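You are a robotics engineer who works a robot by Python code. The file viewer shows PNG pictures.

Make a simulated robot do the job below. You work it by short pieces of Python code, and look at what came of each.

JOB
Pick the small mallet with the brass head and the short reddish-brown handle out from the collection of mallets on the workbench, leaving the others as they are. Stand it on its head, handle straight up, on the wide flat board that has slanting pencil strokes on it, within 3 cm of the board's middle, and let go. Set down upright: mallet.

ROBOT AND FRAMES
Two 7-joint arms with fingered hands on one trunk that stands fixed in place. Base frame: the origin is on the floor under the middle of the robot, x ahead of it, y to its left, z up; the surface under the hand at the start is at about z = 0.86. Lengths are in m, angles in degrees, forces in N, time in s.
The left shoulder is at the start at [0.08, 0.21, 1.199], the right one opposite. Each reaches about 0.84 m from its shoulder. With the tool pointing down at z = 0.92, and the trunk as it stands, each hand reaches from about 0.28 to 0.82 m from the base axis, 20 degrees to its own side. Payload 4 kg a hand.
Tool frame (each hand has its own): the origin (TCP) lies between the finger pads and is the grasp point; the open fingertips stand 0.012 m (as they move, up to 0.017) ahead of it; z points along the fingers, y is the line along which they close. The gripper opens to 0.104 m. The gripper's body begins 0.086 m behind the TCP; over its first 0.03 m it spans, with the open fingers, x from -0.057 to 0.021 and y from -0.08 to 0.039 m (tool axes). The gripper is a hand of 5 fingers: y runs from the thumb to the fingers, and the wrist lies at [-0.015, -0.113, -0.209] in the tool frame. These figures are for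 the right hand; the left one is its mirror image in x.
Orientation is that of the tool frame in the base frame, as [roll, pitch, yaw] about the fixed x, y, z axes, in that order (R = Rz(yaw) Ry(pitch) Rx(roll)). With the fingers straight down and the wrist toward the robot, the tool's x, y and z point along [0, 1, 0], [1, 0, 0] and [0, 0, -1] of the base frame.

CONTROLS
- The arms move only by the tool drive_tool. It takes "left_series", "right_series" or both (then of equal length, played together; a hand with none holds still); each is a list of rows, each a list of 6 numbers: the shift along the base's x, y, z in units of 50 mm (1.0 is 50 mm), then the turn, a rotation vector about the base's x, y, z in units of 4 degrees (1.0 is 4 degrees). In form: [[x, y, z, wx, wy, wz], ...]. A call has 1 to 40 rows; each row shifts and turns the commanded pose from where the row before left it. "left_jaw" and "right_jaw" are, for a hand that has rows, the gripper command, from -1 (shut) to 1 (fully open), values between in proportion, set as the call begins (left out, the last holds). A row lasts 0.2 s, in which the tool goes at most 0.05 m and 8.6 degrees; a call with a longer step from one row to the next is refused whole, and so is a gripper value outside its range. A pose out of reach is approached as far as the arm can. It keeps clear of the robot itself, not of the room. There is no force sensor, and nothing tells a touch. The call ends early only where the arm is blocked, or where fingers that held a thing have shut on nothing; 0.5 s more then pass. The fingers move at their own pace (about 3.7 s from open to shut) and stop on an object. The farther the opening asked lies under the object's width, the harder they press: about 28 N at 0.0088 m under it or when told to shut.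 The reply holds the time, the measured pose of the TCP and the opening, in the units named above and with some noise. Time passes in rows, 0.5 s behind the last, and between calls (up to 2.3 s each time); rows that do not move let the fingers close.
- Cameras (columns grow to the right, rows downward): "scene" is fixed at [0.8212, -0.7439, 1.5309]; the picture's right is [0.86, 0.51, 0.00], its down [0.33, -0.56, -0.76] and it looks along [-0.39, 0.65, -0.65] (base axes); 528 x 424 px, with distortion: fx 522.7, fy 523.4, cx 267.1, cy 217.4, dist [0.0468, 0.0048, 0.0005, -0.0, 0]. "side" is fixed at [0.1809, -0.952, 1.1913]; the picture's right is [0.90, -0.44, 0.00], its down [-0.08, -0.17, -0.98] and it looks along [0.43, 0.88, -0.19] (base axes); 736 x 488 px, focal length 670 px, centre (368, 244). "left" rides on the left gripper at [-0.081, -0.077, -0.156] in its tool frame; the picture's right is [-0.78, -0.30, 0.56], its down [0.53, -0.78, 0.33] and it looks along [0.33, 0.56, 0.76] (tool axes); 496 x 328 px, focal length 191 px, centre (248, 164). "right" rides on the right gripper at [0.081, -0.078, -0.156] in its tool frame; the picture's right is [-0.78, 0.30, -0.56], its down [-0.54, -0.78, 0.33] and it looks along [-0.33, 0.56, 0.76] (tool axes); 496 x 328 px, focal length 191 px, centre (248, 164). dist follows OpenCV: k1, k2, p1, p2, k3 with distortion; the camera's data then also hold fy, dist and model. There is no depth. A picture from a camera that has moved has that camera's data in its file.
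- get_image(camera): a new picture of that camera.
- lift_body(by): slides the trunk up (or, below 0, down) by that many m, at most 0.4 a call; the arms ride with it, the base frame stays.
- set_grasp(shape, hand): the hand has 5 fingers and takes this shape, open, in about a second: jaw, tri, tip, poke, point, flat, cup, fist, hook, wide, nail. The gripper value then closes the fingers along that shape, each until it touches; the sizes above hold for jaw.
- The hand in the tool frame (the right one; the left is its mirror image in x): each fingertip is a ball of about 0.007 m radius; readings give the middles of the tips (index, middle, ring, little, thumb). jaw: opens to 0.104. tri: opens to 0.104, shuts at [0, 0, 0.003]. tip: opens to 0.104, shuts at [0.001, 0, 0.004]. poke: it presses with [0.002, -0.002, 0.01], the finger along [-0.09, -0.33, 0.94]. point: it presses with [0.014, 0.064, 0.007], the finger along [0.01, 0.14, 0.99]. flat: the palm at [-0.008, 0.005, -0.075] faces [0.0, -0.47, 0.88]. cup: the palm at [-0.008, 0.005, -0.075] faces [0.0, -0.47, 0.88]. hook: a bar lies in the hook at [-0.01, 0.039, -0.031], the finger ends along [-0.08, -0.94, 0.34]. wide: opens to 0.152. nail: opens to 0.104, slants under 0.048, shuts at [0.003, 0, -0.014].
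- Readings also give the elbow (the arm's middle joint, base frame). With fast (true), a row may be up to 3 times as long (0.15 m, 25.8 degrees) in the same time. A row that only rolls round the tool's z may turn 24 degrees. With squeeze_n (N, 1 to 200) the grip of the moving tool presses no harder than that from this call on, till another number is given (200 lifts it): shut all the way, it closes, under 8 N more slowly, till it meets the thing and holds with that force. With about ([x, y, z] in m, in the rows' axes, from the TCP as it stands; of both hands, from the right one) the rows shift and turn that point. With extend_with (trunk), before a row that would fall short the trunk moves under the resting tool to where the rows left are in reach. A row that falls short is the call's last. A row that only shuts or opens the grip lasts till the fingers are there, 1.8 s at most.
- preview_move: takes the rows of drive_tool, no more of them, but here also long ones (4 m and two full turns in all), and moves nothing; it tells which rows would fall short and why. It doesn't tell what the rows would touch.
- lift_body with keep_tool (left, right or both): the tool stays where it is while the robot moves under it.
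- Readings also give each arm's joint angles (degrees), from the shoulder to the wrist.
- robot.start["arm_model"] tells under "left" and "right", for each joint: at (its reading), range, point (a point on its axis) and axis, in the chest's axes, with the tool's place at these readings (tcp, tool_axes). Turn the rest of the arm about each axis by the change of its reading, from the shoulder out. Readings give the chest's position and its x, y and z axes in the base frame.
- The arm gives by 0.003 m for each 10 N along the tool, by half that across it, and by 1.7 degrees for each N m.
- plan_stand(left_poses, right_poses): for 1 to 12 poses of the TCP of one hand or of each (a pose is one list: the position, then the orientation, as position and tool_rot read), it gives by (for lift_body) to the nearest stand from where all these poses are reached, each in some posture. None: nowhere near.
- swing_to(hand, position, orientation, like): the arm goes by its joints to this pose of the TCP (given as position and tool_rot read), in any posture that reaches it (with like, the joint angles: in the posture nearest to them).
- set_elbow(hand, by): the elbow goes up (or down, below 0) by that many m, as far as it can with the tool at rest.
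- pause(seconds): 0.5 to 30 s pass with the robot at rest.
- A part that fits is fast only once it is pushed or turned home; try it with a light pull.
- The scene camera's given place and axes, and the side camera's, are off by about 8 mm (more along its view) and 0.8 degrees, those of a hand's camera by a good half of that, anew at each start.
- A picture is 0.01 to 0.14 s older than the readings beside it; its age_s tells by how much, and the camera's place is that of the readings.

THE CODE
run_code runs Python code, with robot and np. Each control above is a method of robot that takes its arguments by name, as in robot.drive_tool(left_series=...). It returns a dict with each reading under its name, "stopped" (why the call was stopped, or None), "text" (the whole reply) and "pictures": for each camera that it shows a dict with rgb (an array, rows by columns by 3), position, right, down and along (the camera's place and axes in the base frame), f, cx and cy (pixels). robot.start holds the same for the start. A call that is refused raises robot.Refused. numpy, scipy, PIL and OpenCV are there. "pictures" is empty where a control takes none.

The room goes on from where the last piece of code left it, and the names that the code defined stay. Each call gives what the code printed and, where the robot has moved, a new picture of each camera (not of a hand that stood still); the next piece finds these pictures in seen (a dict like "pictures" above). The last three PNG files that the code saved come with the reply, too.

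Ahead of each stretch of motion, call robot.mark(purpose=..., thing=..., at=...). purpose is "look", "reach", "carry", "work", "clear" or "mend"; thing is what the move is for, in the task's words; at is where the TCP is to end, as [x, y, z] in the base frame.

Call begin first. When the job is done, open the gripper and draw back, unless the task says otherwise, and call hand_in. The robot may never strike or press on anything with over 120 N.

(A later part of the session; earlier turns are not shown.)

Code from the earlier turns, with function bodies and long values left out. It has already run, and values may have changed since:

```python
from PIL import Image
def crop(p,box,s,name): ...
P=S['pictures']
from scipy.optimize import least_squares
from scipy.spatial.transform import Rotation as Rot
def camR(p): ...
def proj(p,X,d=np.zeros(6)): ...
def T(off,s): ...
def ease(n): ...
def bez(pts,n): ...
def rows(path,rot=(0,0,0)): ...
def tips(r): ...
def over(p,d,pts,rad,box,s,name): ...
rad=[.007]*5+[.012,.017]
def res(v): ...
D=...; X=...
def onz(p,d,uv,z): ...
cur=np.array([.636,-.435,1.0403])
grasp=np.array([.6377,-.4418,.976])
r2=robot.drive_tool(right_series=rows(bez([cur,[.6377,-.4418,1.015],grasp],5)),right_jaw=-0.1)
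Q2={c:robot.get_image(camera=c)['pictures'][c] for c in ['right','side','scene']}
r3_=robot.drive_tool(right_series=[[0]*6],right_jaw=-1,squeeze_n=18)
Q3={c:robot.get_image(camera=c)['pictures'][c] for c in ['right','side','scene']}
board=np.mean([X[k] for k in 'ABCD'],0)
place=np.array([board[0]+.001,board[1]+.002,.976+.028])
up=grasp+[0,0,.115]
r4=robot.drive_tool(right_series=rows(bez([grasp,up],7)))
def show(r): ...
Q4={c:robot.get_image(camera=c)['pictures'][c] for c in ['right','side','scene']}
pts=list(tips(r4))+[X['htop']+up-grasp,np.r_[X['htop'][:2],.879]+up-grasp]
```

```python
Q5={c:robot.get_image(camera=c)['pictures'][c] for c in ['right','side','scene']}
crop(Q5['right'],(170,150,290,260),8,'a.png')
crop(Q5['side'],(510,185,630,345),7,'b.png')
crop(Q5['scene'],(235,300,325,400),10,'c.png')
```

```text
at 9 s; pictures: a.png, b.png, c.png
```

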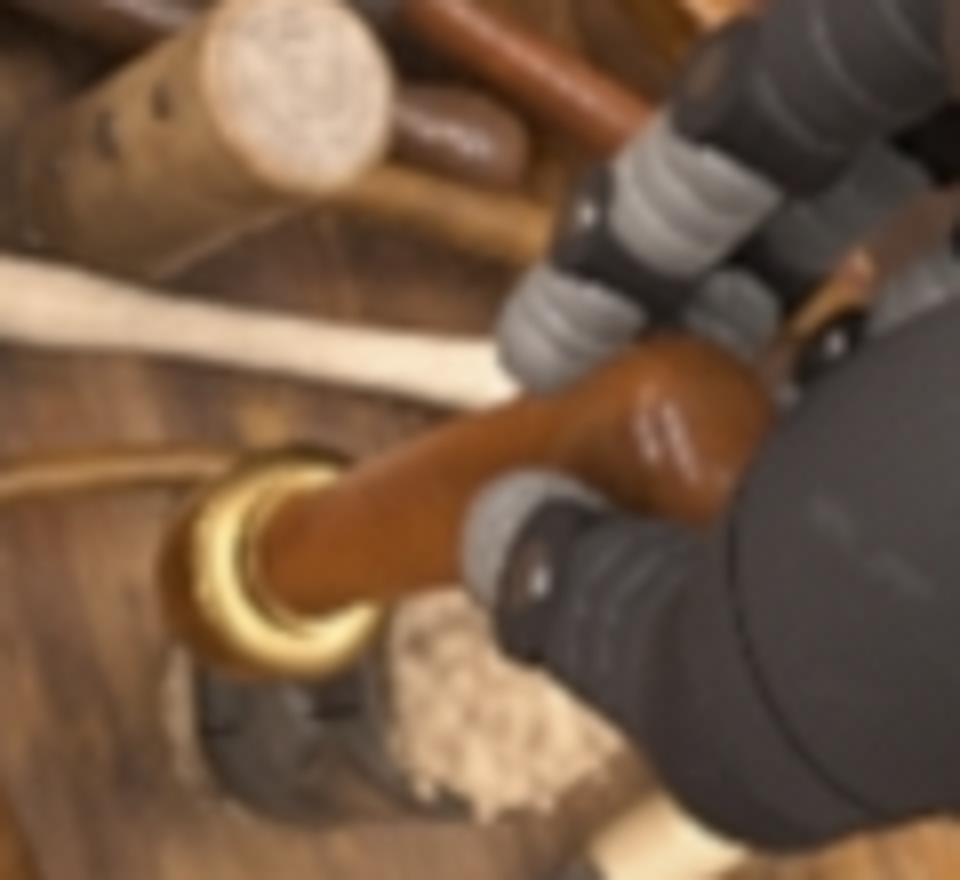

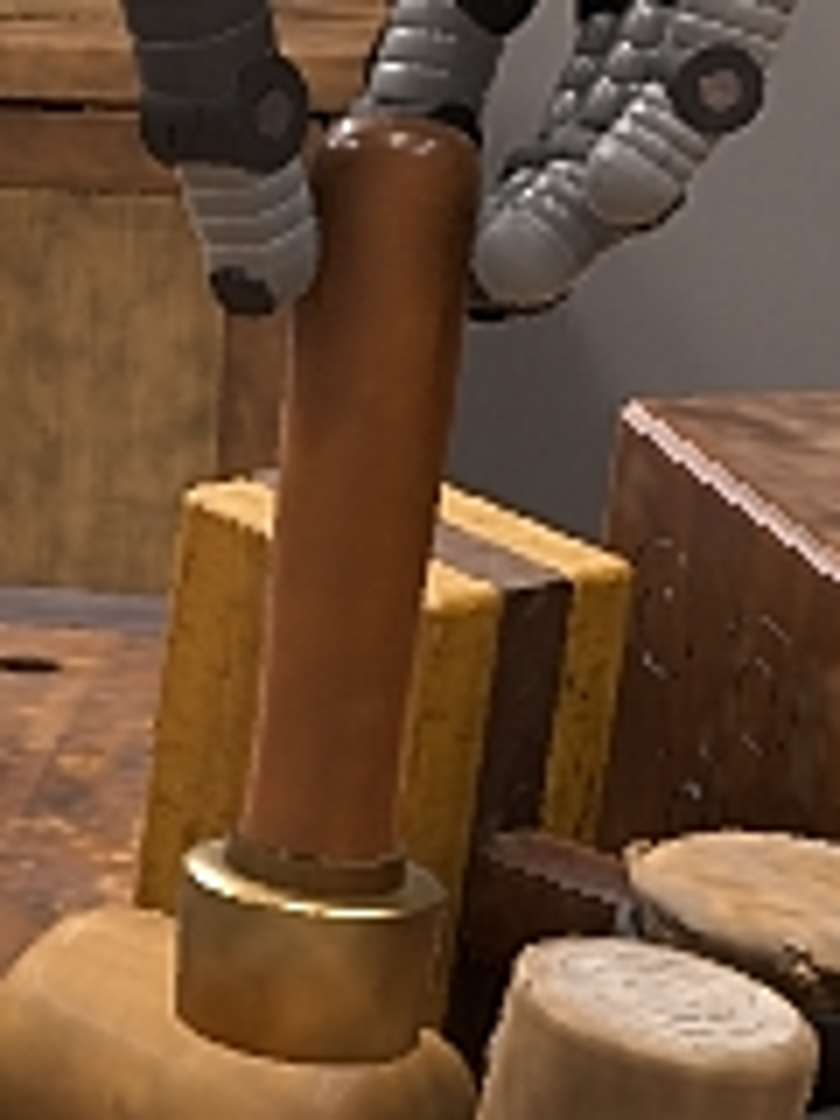

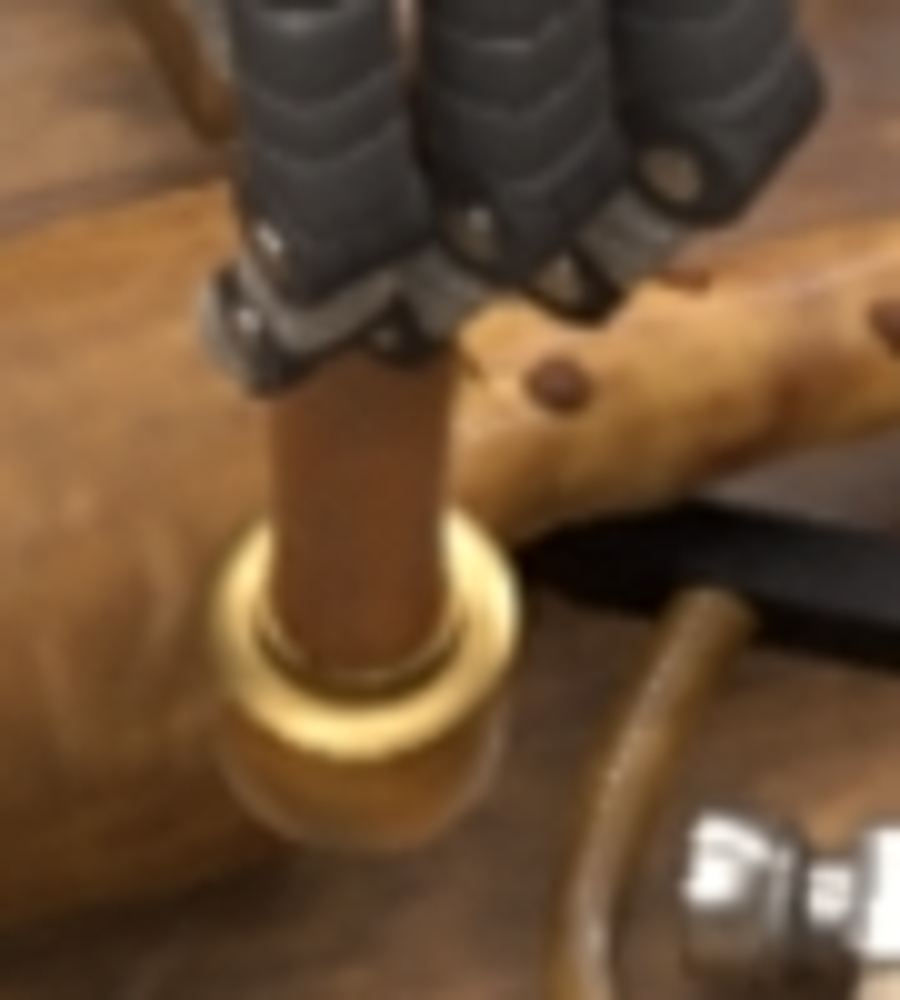

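```python
def tri(Qx,obs):
    s=least_squares(lambda x:np.concatenate([proj(Qx[c],x,D[c])[0]-uv for c,uv in obs.items()]),[.6,-.3,1.]); return s.x,s.fun
a8=T((170,150),8); b7=T((510,185),7); c10=T((235,300),10)
hd,e1=tri(Q5,dict(side=b7(315,882),scene=c10(366,620),right=a8(297,567)))
ht,e2=tri(Q5,dict(side=b7(396,198),right=a8(677,435)))
ax=(ht-hd)/np.linalg.norm(ht-hd)
print(hd,e1,ht,e2,ax,np.linalg.norm(ht-hd))
Lm=X['htop'][2]-np.mean([X[k][2] for k in ('dog1','dog4','Bb')]); bot=ht-Lm*ax
print('len',Lm,'bottom',bot,'rel',bot-up)
w=np.degrees(np.cross(ax,[0,0,1])); print('turn',w)
rel=Rot.from_rotvec(np.radians(w)).apply(bot-up); print(rel)
place=board-rel; print(place)
above=place+[0,0,.012]
path=bez([up,[.60,-.33,1.10],[place[0],place[1],1.10],above],14); print(path)
Cr=rows(path,w); print(robot.preview_move(right_series=Cr)['text'])
```

```text
[ 0.6328 -0.4473  0.9953] [ 0.1592  0.3536 -0.9946 -0.4291  0.0241 -1.1167] [ 0.638  -0.4499  1.0955] [ 0.2799 -0.1951 -0.2995  0.1476] [ 0.0513 -0.0258  0.9984] 0.10038791015846447
len 0.12315239201386474 bottom [ 0.6317 -0.4467  0.9726] rel [-0.006  -0.0049 -0.1184]
turn [-1.4767 -2.9371  0.    ]
[ 0.     -0.008  -0.1184]
[ 0.551  -0.1658  1.0069]
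[[ 0.6377 -0.4418  1.091 ]
 [ 0.6364 -0.438   1.0913]
 [ 0.6326 -0.4267  1.0921]
 [ 0.6266 -0.4085  1.0933]
 [ 0.6187 -0.3842  1.0944]
 [ 0.6094 -0.3551  1.0949]
 [ 0.5991 -0.3226  1.0944]
 [ 0.5884 -0.2884  1.0922]
 [ 0.5779 -0.2544  1.0874]
 [ 0.5682 -0.2227  1.0794]
 [ 0.5601 -0.1959  1.0674]
 [ 0.5544 -0.177   1.0513]
 [ 0.5517 -0.1681  1.0347]
 [ 0.5511 -0.1659  1.023 ]
 [ 0.551  -0.1658  1.0189]]
every row is in reach
right fingertips at the last pose, as now bent (base frame): [[0.557, -0.159, 1.016], [0.565, -0.176, 1.017], [0.556, -0.191, 1.02], [0.559, -0.207, 1.033], [0.534, -0.165, 1.017]]
at 9 s; pictures: scene, side
```

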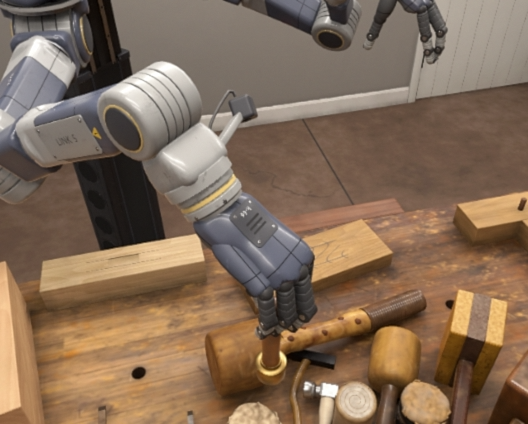

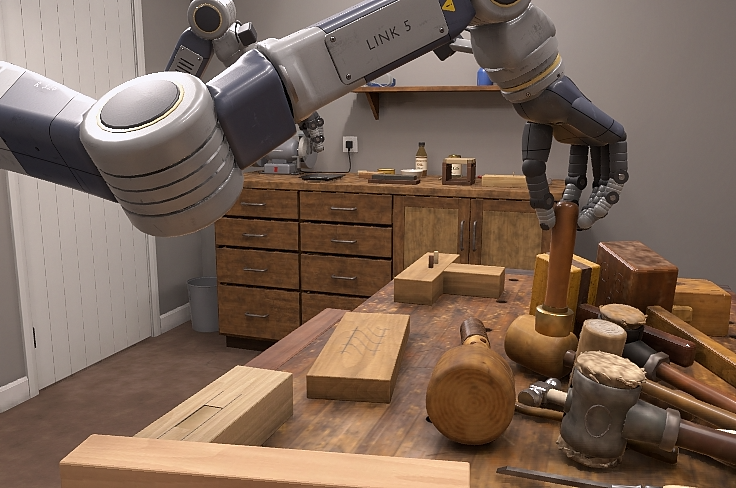

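```python
robot.mark(purpose="carry",thing="small mallet with the brass head",at=place.tolist())
r5=robot.drive_tool(right_series=Cr); show(r5)
Q6={c:robot.get_image(camera=c)['pictures'][c] for c in ['right','side','scene','left']}
crop(Q6['right'],(170,150,290,260),8,'a.png')
crop(Q6['side'],(310,215,430,375),7,'b.png')
crop(Q6['scene'],(270,185,360,285),10,'c.png')
```

```text
None
time_s: 12.4
right_position: [0.5512, -0.1649, 1.0189]
right_tool_rot: [177.4, 1.5, 90.1]
right_grip_width: 0.0114
right_shape: jaw
right_fingertips: [[0.0069, 0.0072, 0.0033], [-0.0112, 0.0148, 0.0043], [-0.0274, 0.0067, -0.0001], [-0.0426, 0.009, -0.0122], [-0.0003, -0.0155, 0.0022]]
right_joint angles: [41.4, 74.4, -71.1, 101.9, 45.0, -87.5, 49.5]
right_elbow: [0.2824, -0.4145, 1.1133]
right joints allow a turn about the tool's z of: [150.0, -160.0]
trunk travel left (down, up): [-0.574, 0.266]
chest position: [0.0045, -0.0004, 1.2003]
chest axes: [[1.0, 0.0, -0.0033], [0.0, 1.0, 0.0004], [0.0033, -0.0004, 1.0]]
at 12 s; pictures: scene, right, side, a.png, b.png, c.png
```

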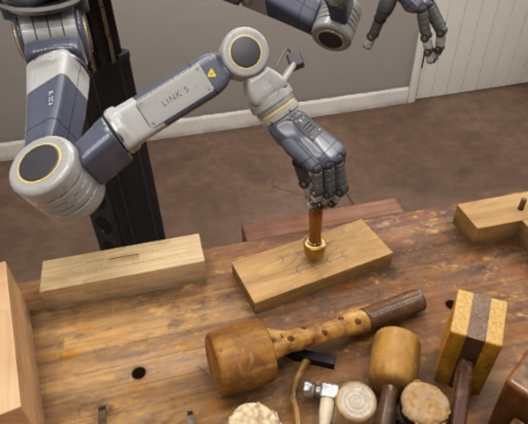

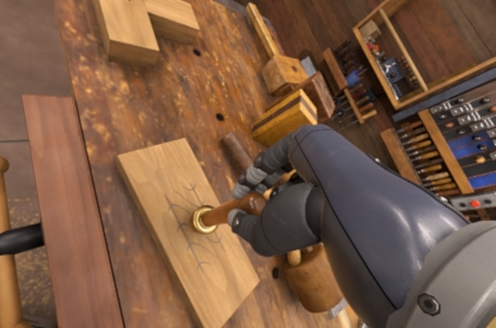

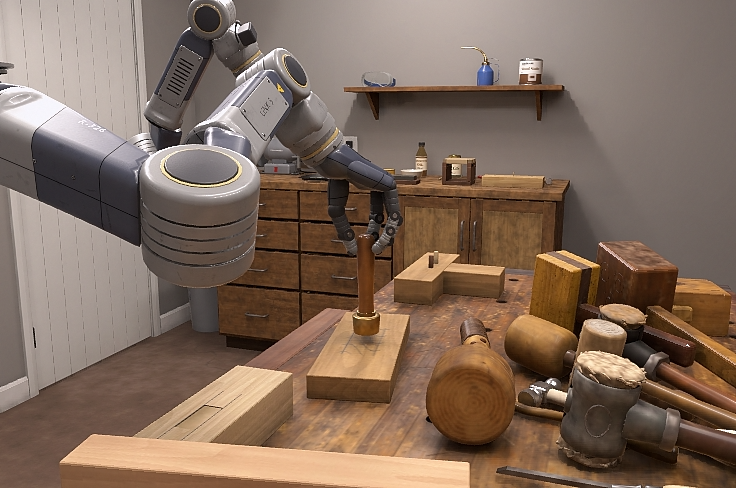

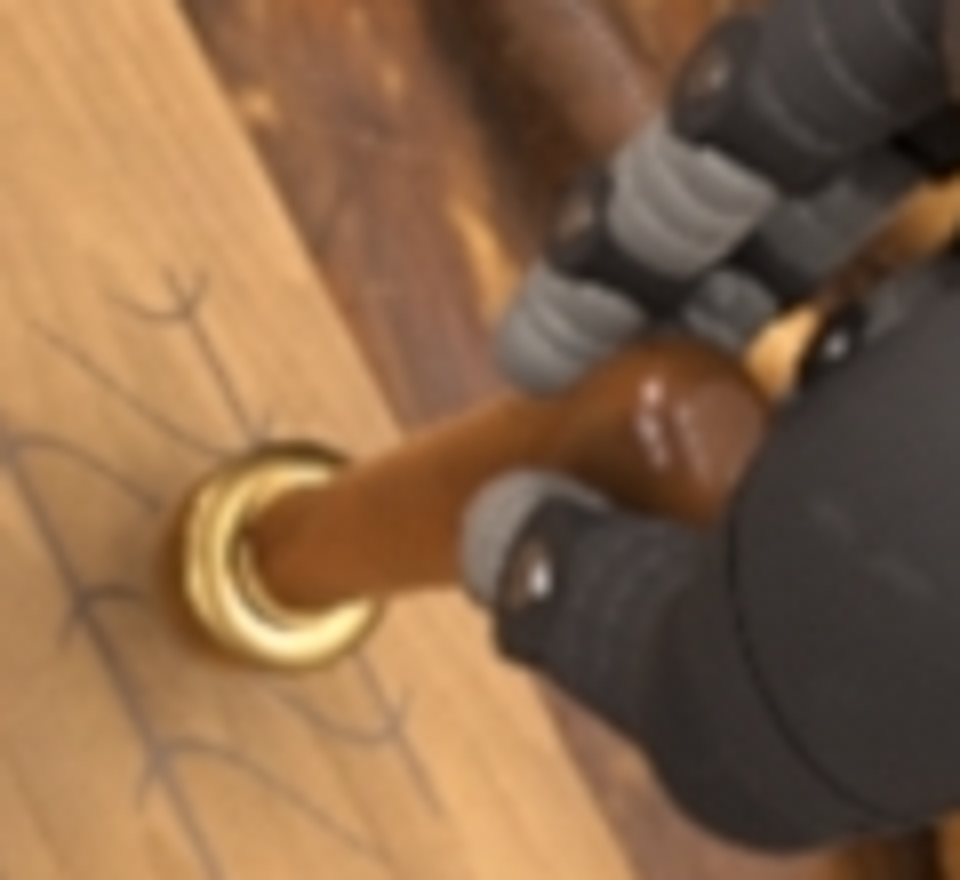

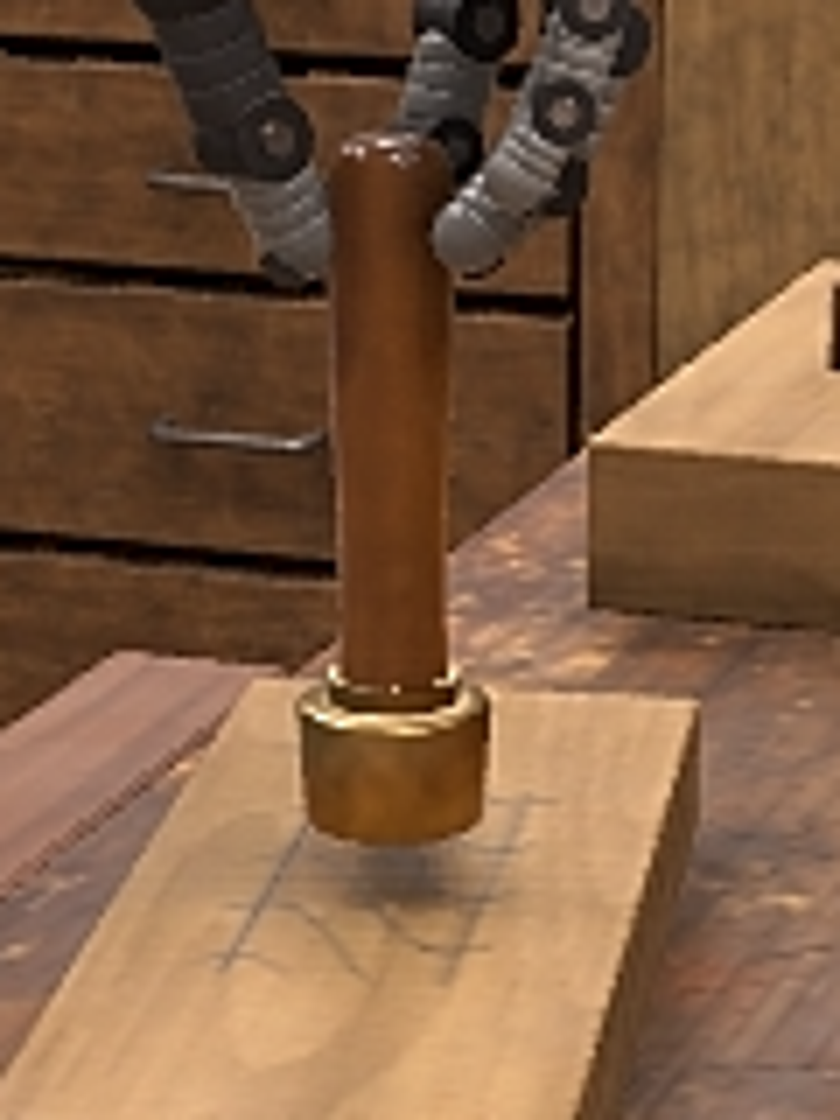

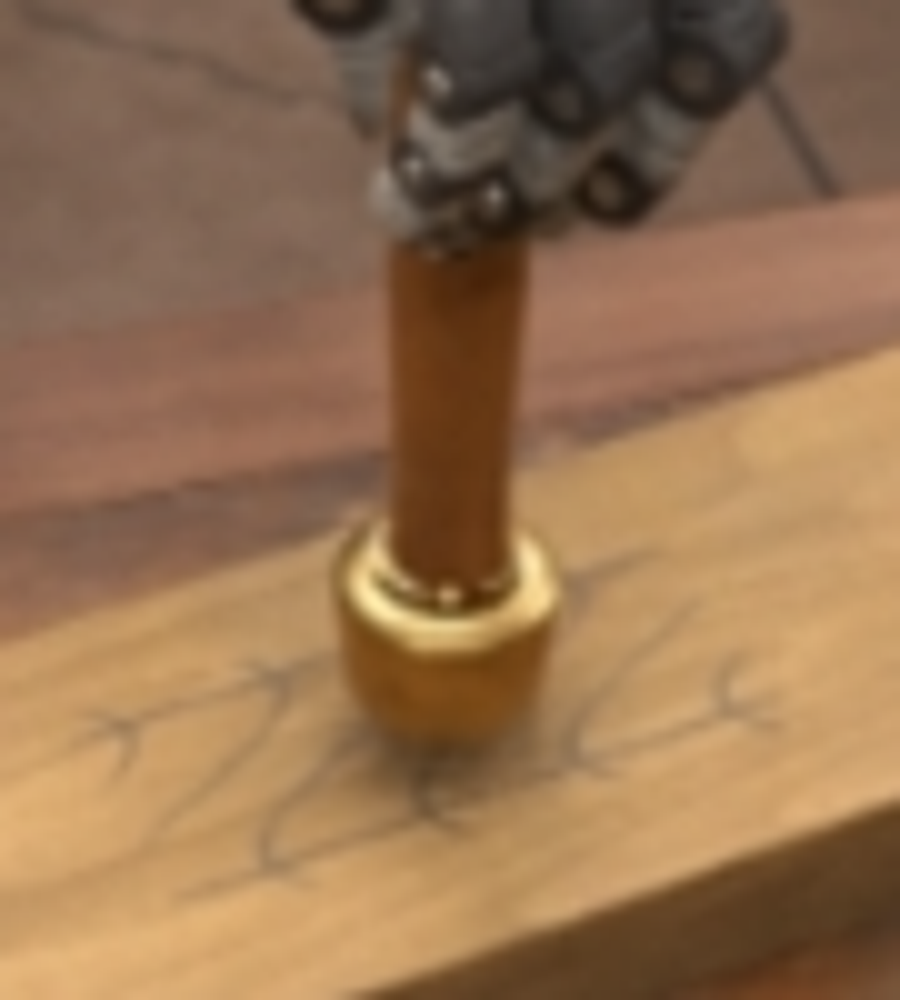

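```python
b7=T((310,215),7); c10=T((270,185),10)
hd,e1=tri(Q6,dict(side=b7(395,708),scene=c10(447,578),right=a8(290,562)))
ht,e2=tri(Q6,dict(side=b7(390,192),right=a8(675,435)))
ax=(ht-hd)/np.linalg.norm(ht-hd)
print(hd,e1,ht,e2,ax,np.linalg.norm(ht-hd)); print('bottom',ht-Lm*ax, hd-.0228*ax,'board',board, 'ticks',np.mean([X['t%d'%i] for i in range(8)],0))
```

```text
[ 0.552  -0.1722  0.9228] [-1.1181  0.5462 -0.4981 -0.023   0.8145 -1.1761] [ 0.552  -0.1724  1.0241] [-0.228   0.1692  0.1501 -0.1336] [-0.0006 -0.0022  1.    ] 0.1013110170917424
bottom [ 0.552  -0.1721  0.9009] [ 0.552  -0.1721  0.9   ] board [ 0.551  -0.1738  0.8885] ticks [ 0.551  -0.1733  0.8902]
at 12 s; pictures: none, as the robot has not moved
```

```python
down=above-[0,0,.0125]
r6=robot.drive_tool(right_series=rows(bez([above,down],4))); show(r6)
Q7={c:robot.get_image(camera=c)['pictures'][c] for c in ['right','side','scene']}
crop(Q7['right'],(170,150,290,260),8,'a.png')
crop(Q7['side'],(310,215,430,375),7,'b.png')
crop(Q7['scene'],(270,185,360,285),10,'c.png')
```

```text
None
time_s: 13.5
right_position: [0.5509, -0.1651, 1.0076]
right_tool_rot: [177.4, 1.5, 90.1]
right_grip_width: 0.0115
right_shape: jaw
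right_fingertips: [[0.0069, 0.0072, 0.0033], [-0.0112, 0.0148, 0.0043], [-0.0274, 0.0067, -0.0001], [-0.0426, 0.009, -0.0122], [-0.0003, -0.0155, 0.0022]]
right_joint angles: [41.8, 72.8, -72.3, 102.1, 43.5, -86.4, 49.6]
right_elbow: [0.2795, -0.414, 1.105]
right joints allow a turn about the tool's z of: [150.0, -190.0]
trunk travel left (down, up): [-0.574, 0.266]
chest position: [0.0045, -0.0003, 1.2003]
chest axes: [[1.0, 0.0, -0.0033], [0.0, 1.0, 0.0004], [0.0033, -0.0004, 1.0]]
at 14 s; pictures: scene, right, side, a.png, b.png, c.png
```

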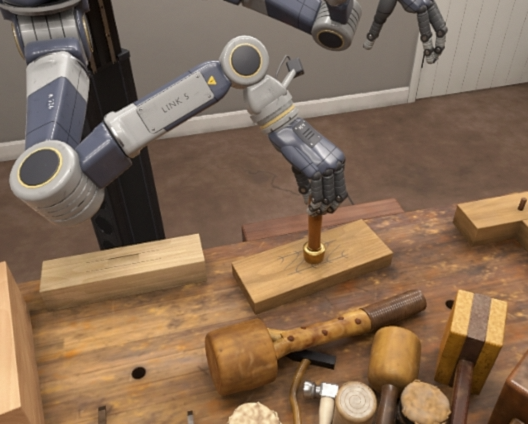

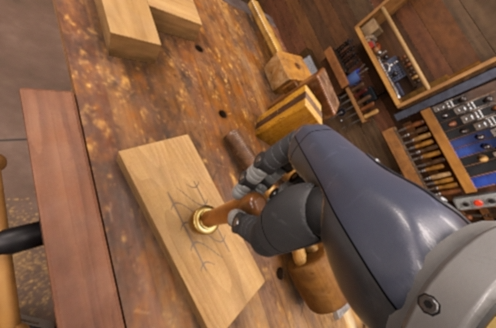

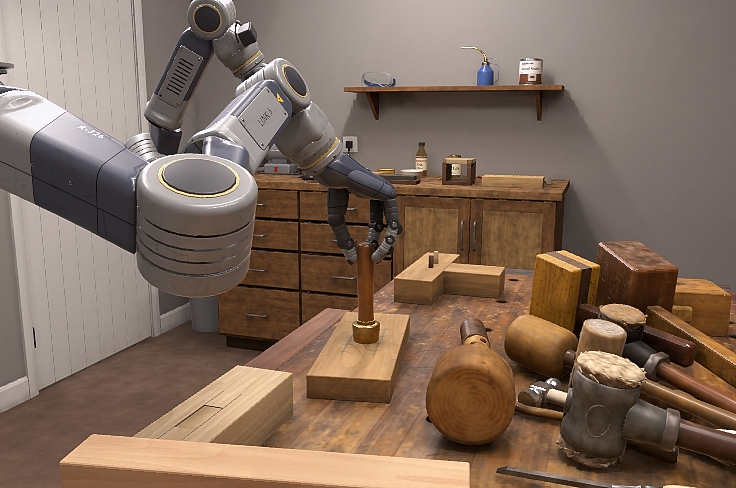

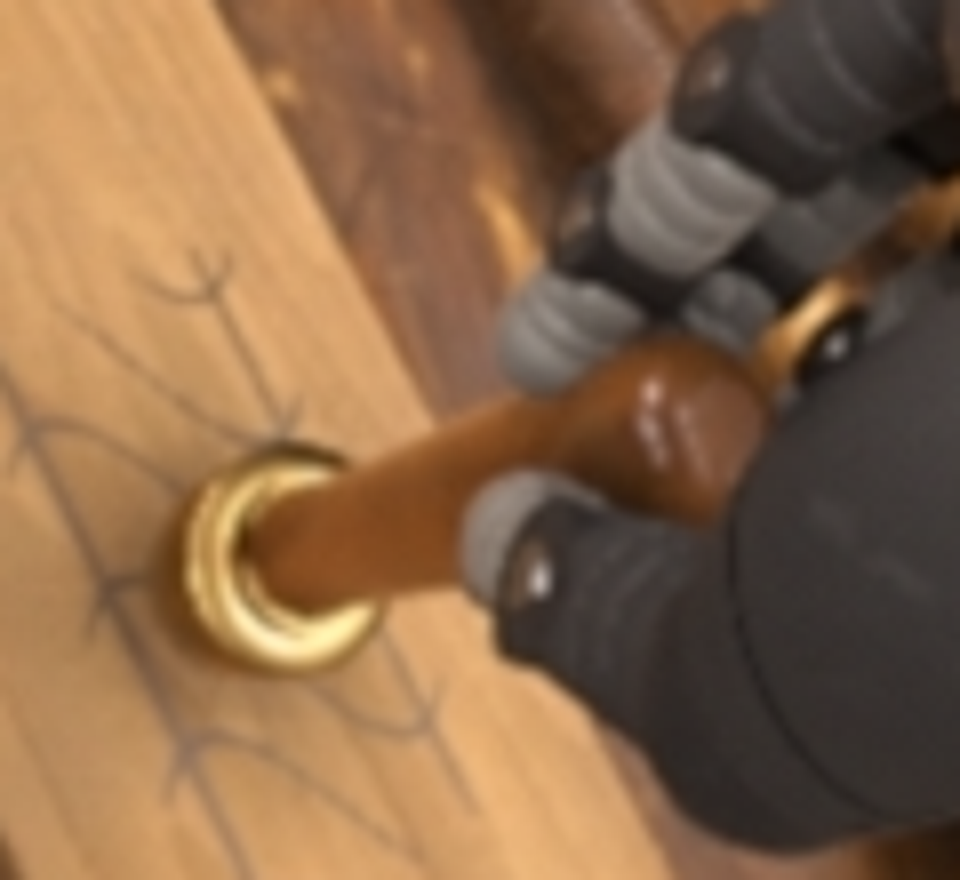

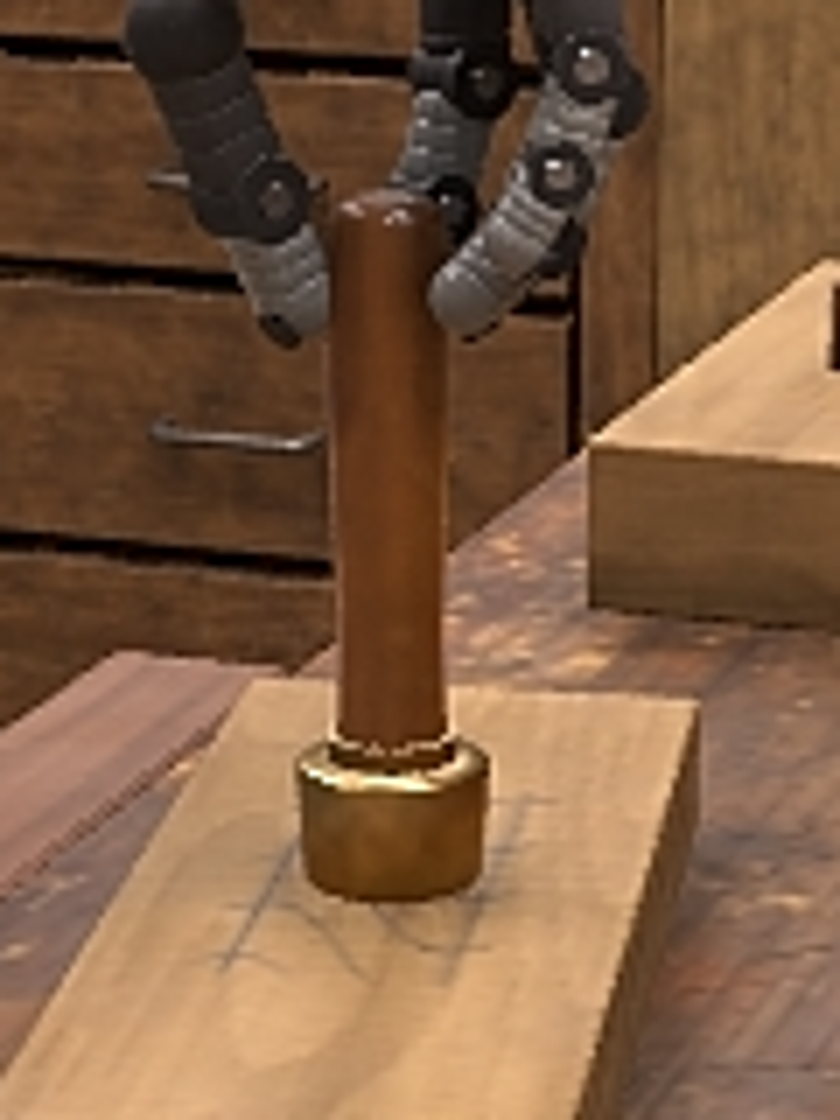

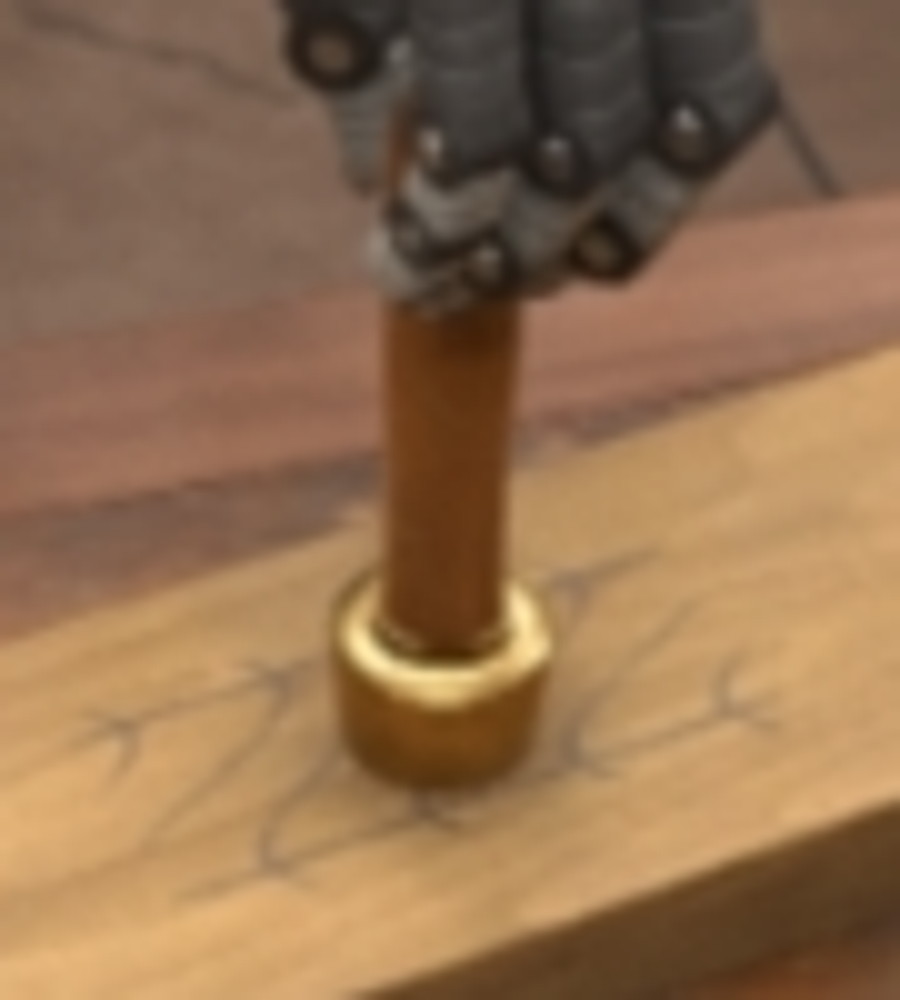

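```python
end=down+[-.05,-.03,.14]
robot.mark(purpose="clear",thing="small mallet with the brass head",at=end.tolist())
r7=robot.drive_tool(right_series=[[0]*6],right_jaw=0.1); show(r7)
if r7['right_grip_width']>.045:
    r8=robot.drive_tool(right_series=rows(bez([down,down+[0,0,.11],end],7)),right_jaw=1); show(r8)
Q8={c:robot.get_image(camera=c)['pictures'][c] for c in ['right','side','scene']}
crop(Q8['side'],(310,215,430,375),7,'a.png')
crop(Q8['scene'],(270,185,360,285),10,'b.png')
Image.fromarray(np.vstack([P['side']['rgb'][220:],Q8['side']['rgb'][220:],np.clip(2*np.abs(P['side']['rgb'][220:].astype(int)-Q8['side']['rgb'][220:]),0,255).astype(np.uint8)])).save('c.png')
```

```text
None
time_s: 15.1
right_position: [0.5507, -0.165, 1.0078]
right_tool_rot: [177.4, 1.5, 90.1]
right_grip_width: 0.0565
right_shape: jaw
right_fingertips: [[0.0062, 0.0365, 0.004], [-0.0109, 0.0364, 0.0037], [-0.0277, 0.0352, -0.0002], [-0.0419, 0.0378, -0.012], [-0.0001, -0.037, 0.0018]]
right_joint angles: [41.8, 72.9, -72.3, 102.1, 43.5, -86.5, 49.6]
right_elbow: [0.2795, -0.414, 1.105]
right joints allow a turn about the tool's z of: [150.0, -190.0]
trunk travel left (down, up): [-0.574, 0.266]
chest position: [0.003, -0.0, 1.2005]
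chest axes: [[1.0, 0.0, -0.003], [0.0, 1.0, 0.0003], [0.003, -0.0003, 1.0]]
None
time_s: 17.0
right_position: [0.4991, -0.1923, 1.149]
right_tool_rot: [177.2, 1.4, 90.0]
right_grip_width: 0.097
right_shape: jaw
right_fingertips: [[0.0059, 0.0593, 0.0026], [-0.0107, 0.0594, 0.0041], [-0.0262, 0.059, 0.0012], [-0.0431, 0.0572, -0.0191], [0.0002, -0.0583, 0.0022]]
right_joint angles: [46.5, 92.0, -55.9, 105.4, 66.3, -100.1, 48.8]
right_elbow: [0.2714, -0.4362, 1.2012]
right joints allow a turn about the tool's z of: [40.0, -130.0]
trunk travel left (down, up): [-0.574, 0.266]
chest position: [0.0024, -0.001, 1.1994]
chest axes: [[1.0, 0.0, -0.003], [0.0, 1.0, 0.0003], [0.003, -0.0003, 1.0]]
at 20 s; pictures: scene, right, side, a.png, b.png, c.png
```

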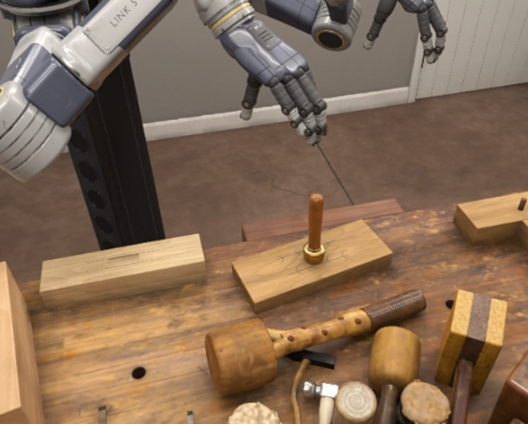

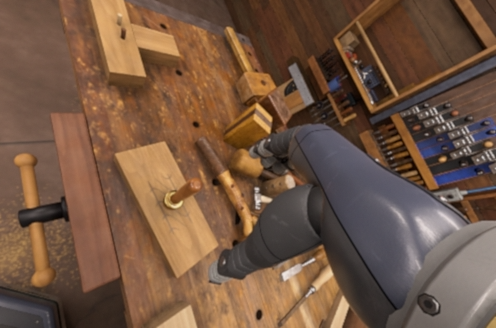

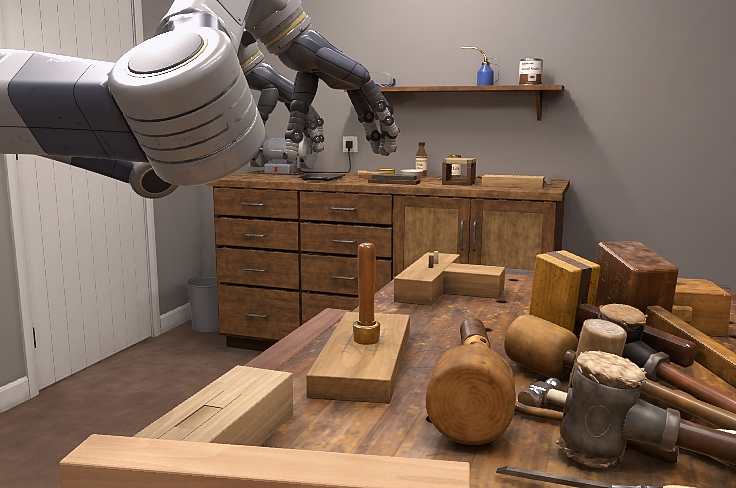

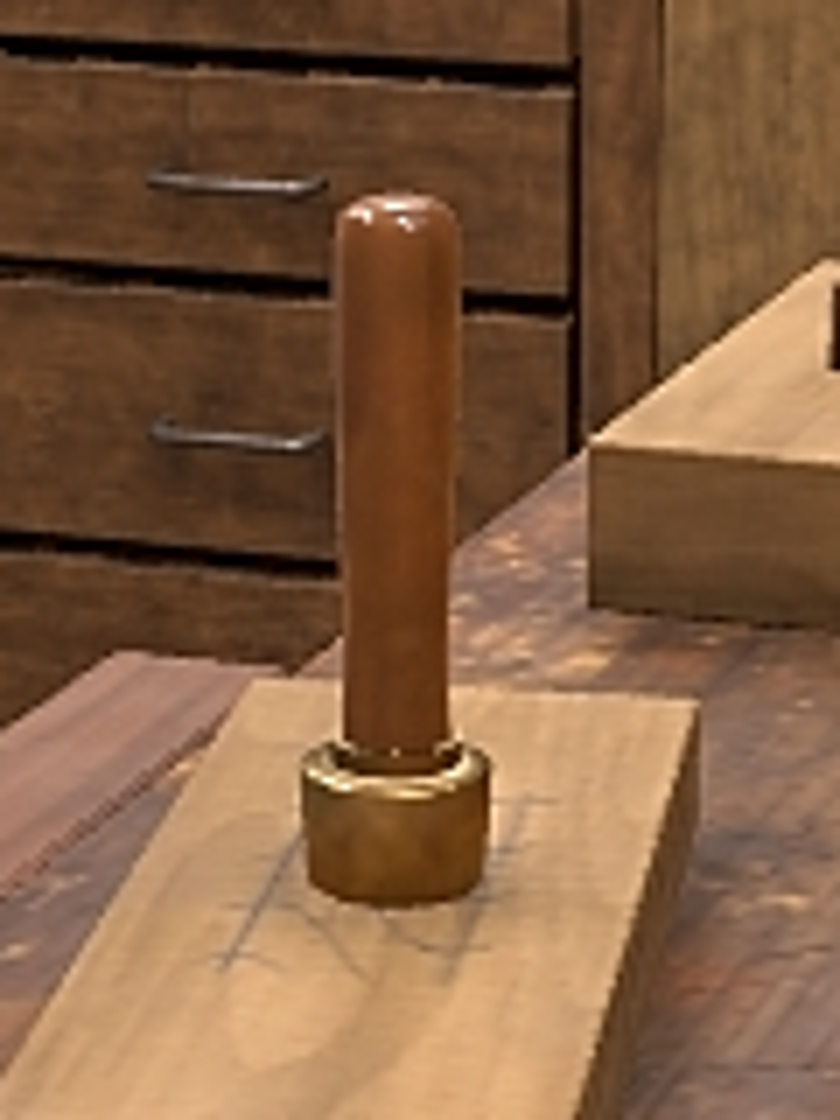

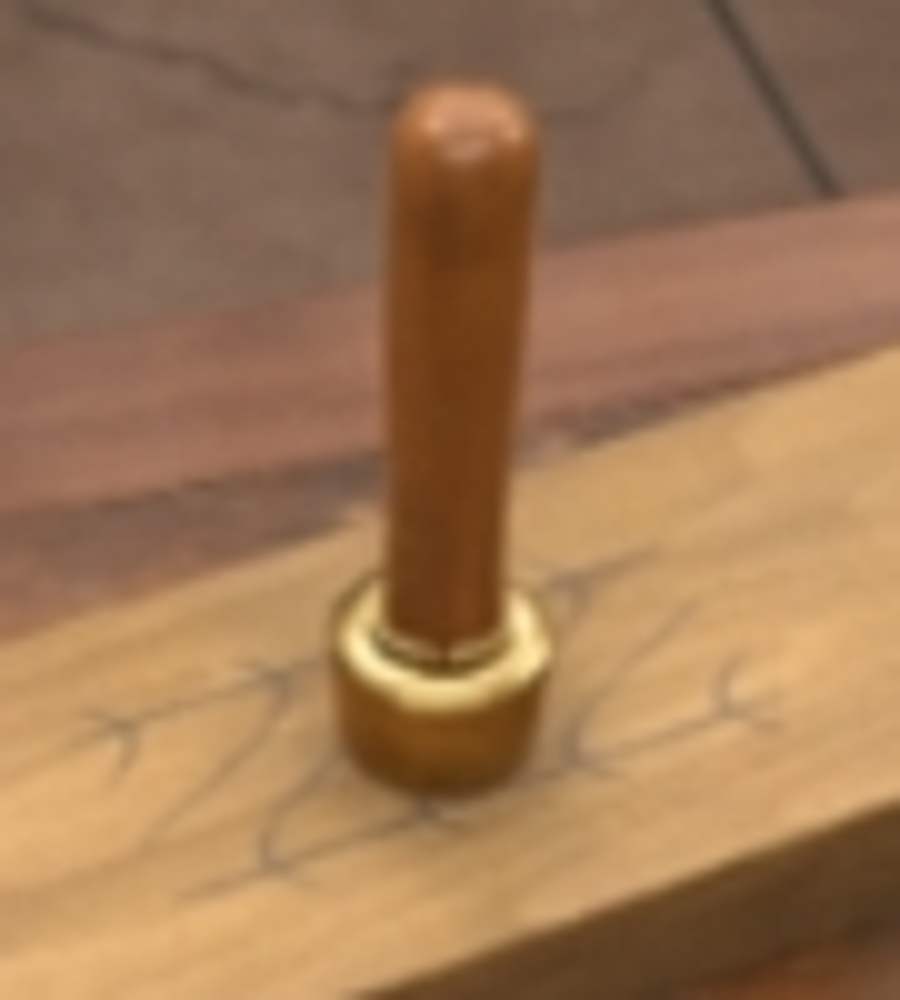

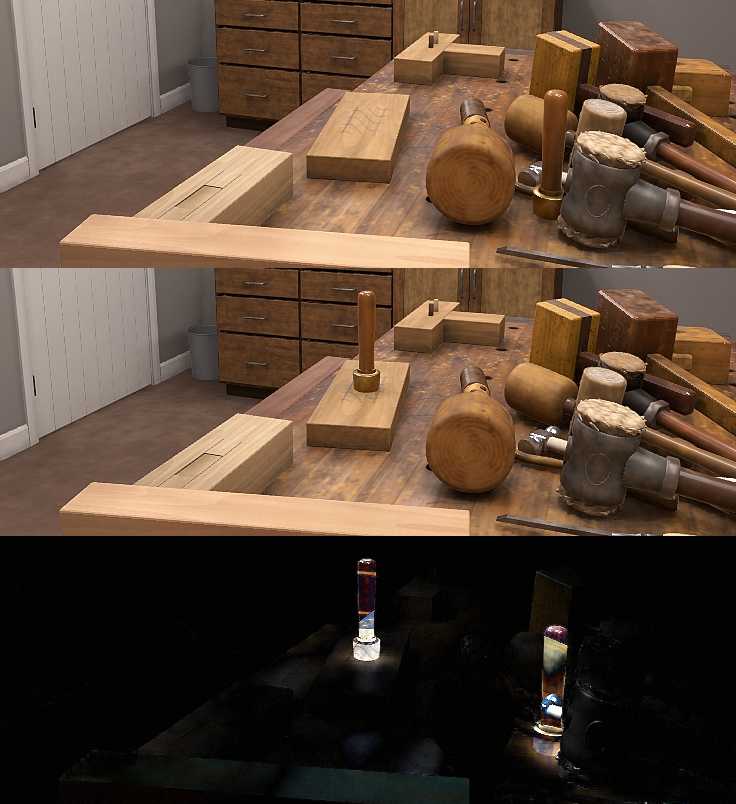

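```python
hd,_=tri(Q8,dict(side=b7(397,770),scene=c10(443,640))); ht,_=tri(Q8,dict(side=b7(398,253),scene=c10(465,152)))
print(hd,ht,'off mm',1000*np.linalg.norm(hd[:2]-board[:2]),'lean',np.degrees(np.arctan2(np.linalg.norm((ht-hd)[:2]),(ht-hd)[2])))
```

```text
[ 0.5535 -0.174   0.9112] [ 0.5532 -0.1729  1.0132] off mm 2.4557791062098957 lean 0.6678880296201379
at 20 s; pictures: none, as the robot has not moved
```

Request:
hand_in()

```text
Handed in.
```

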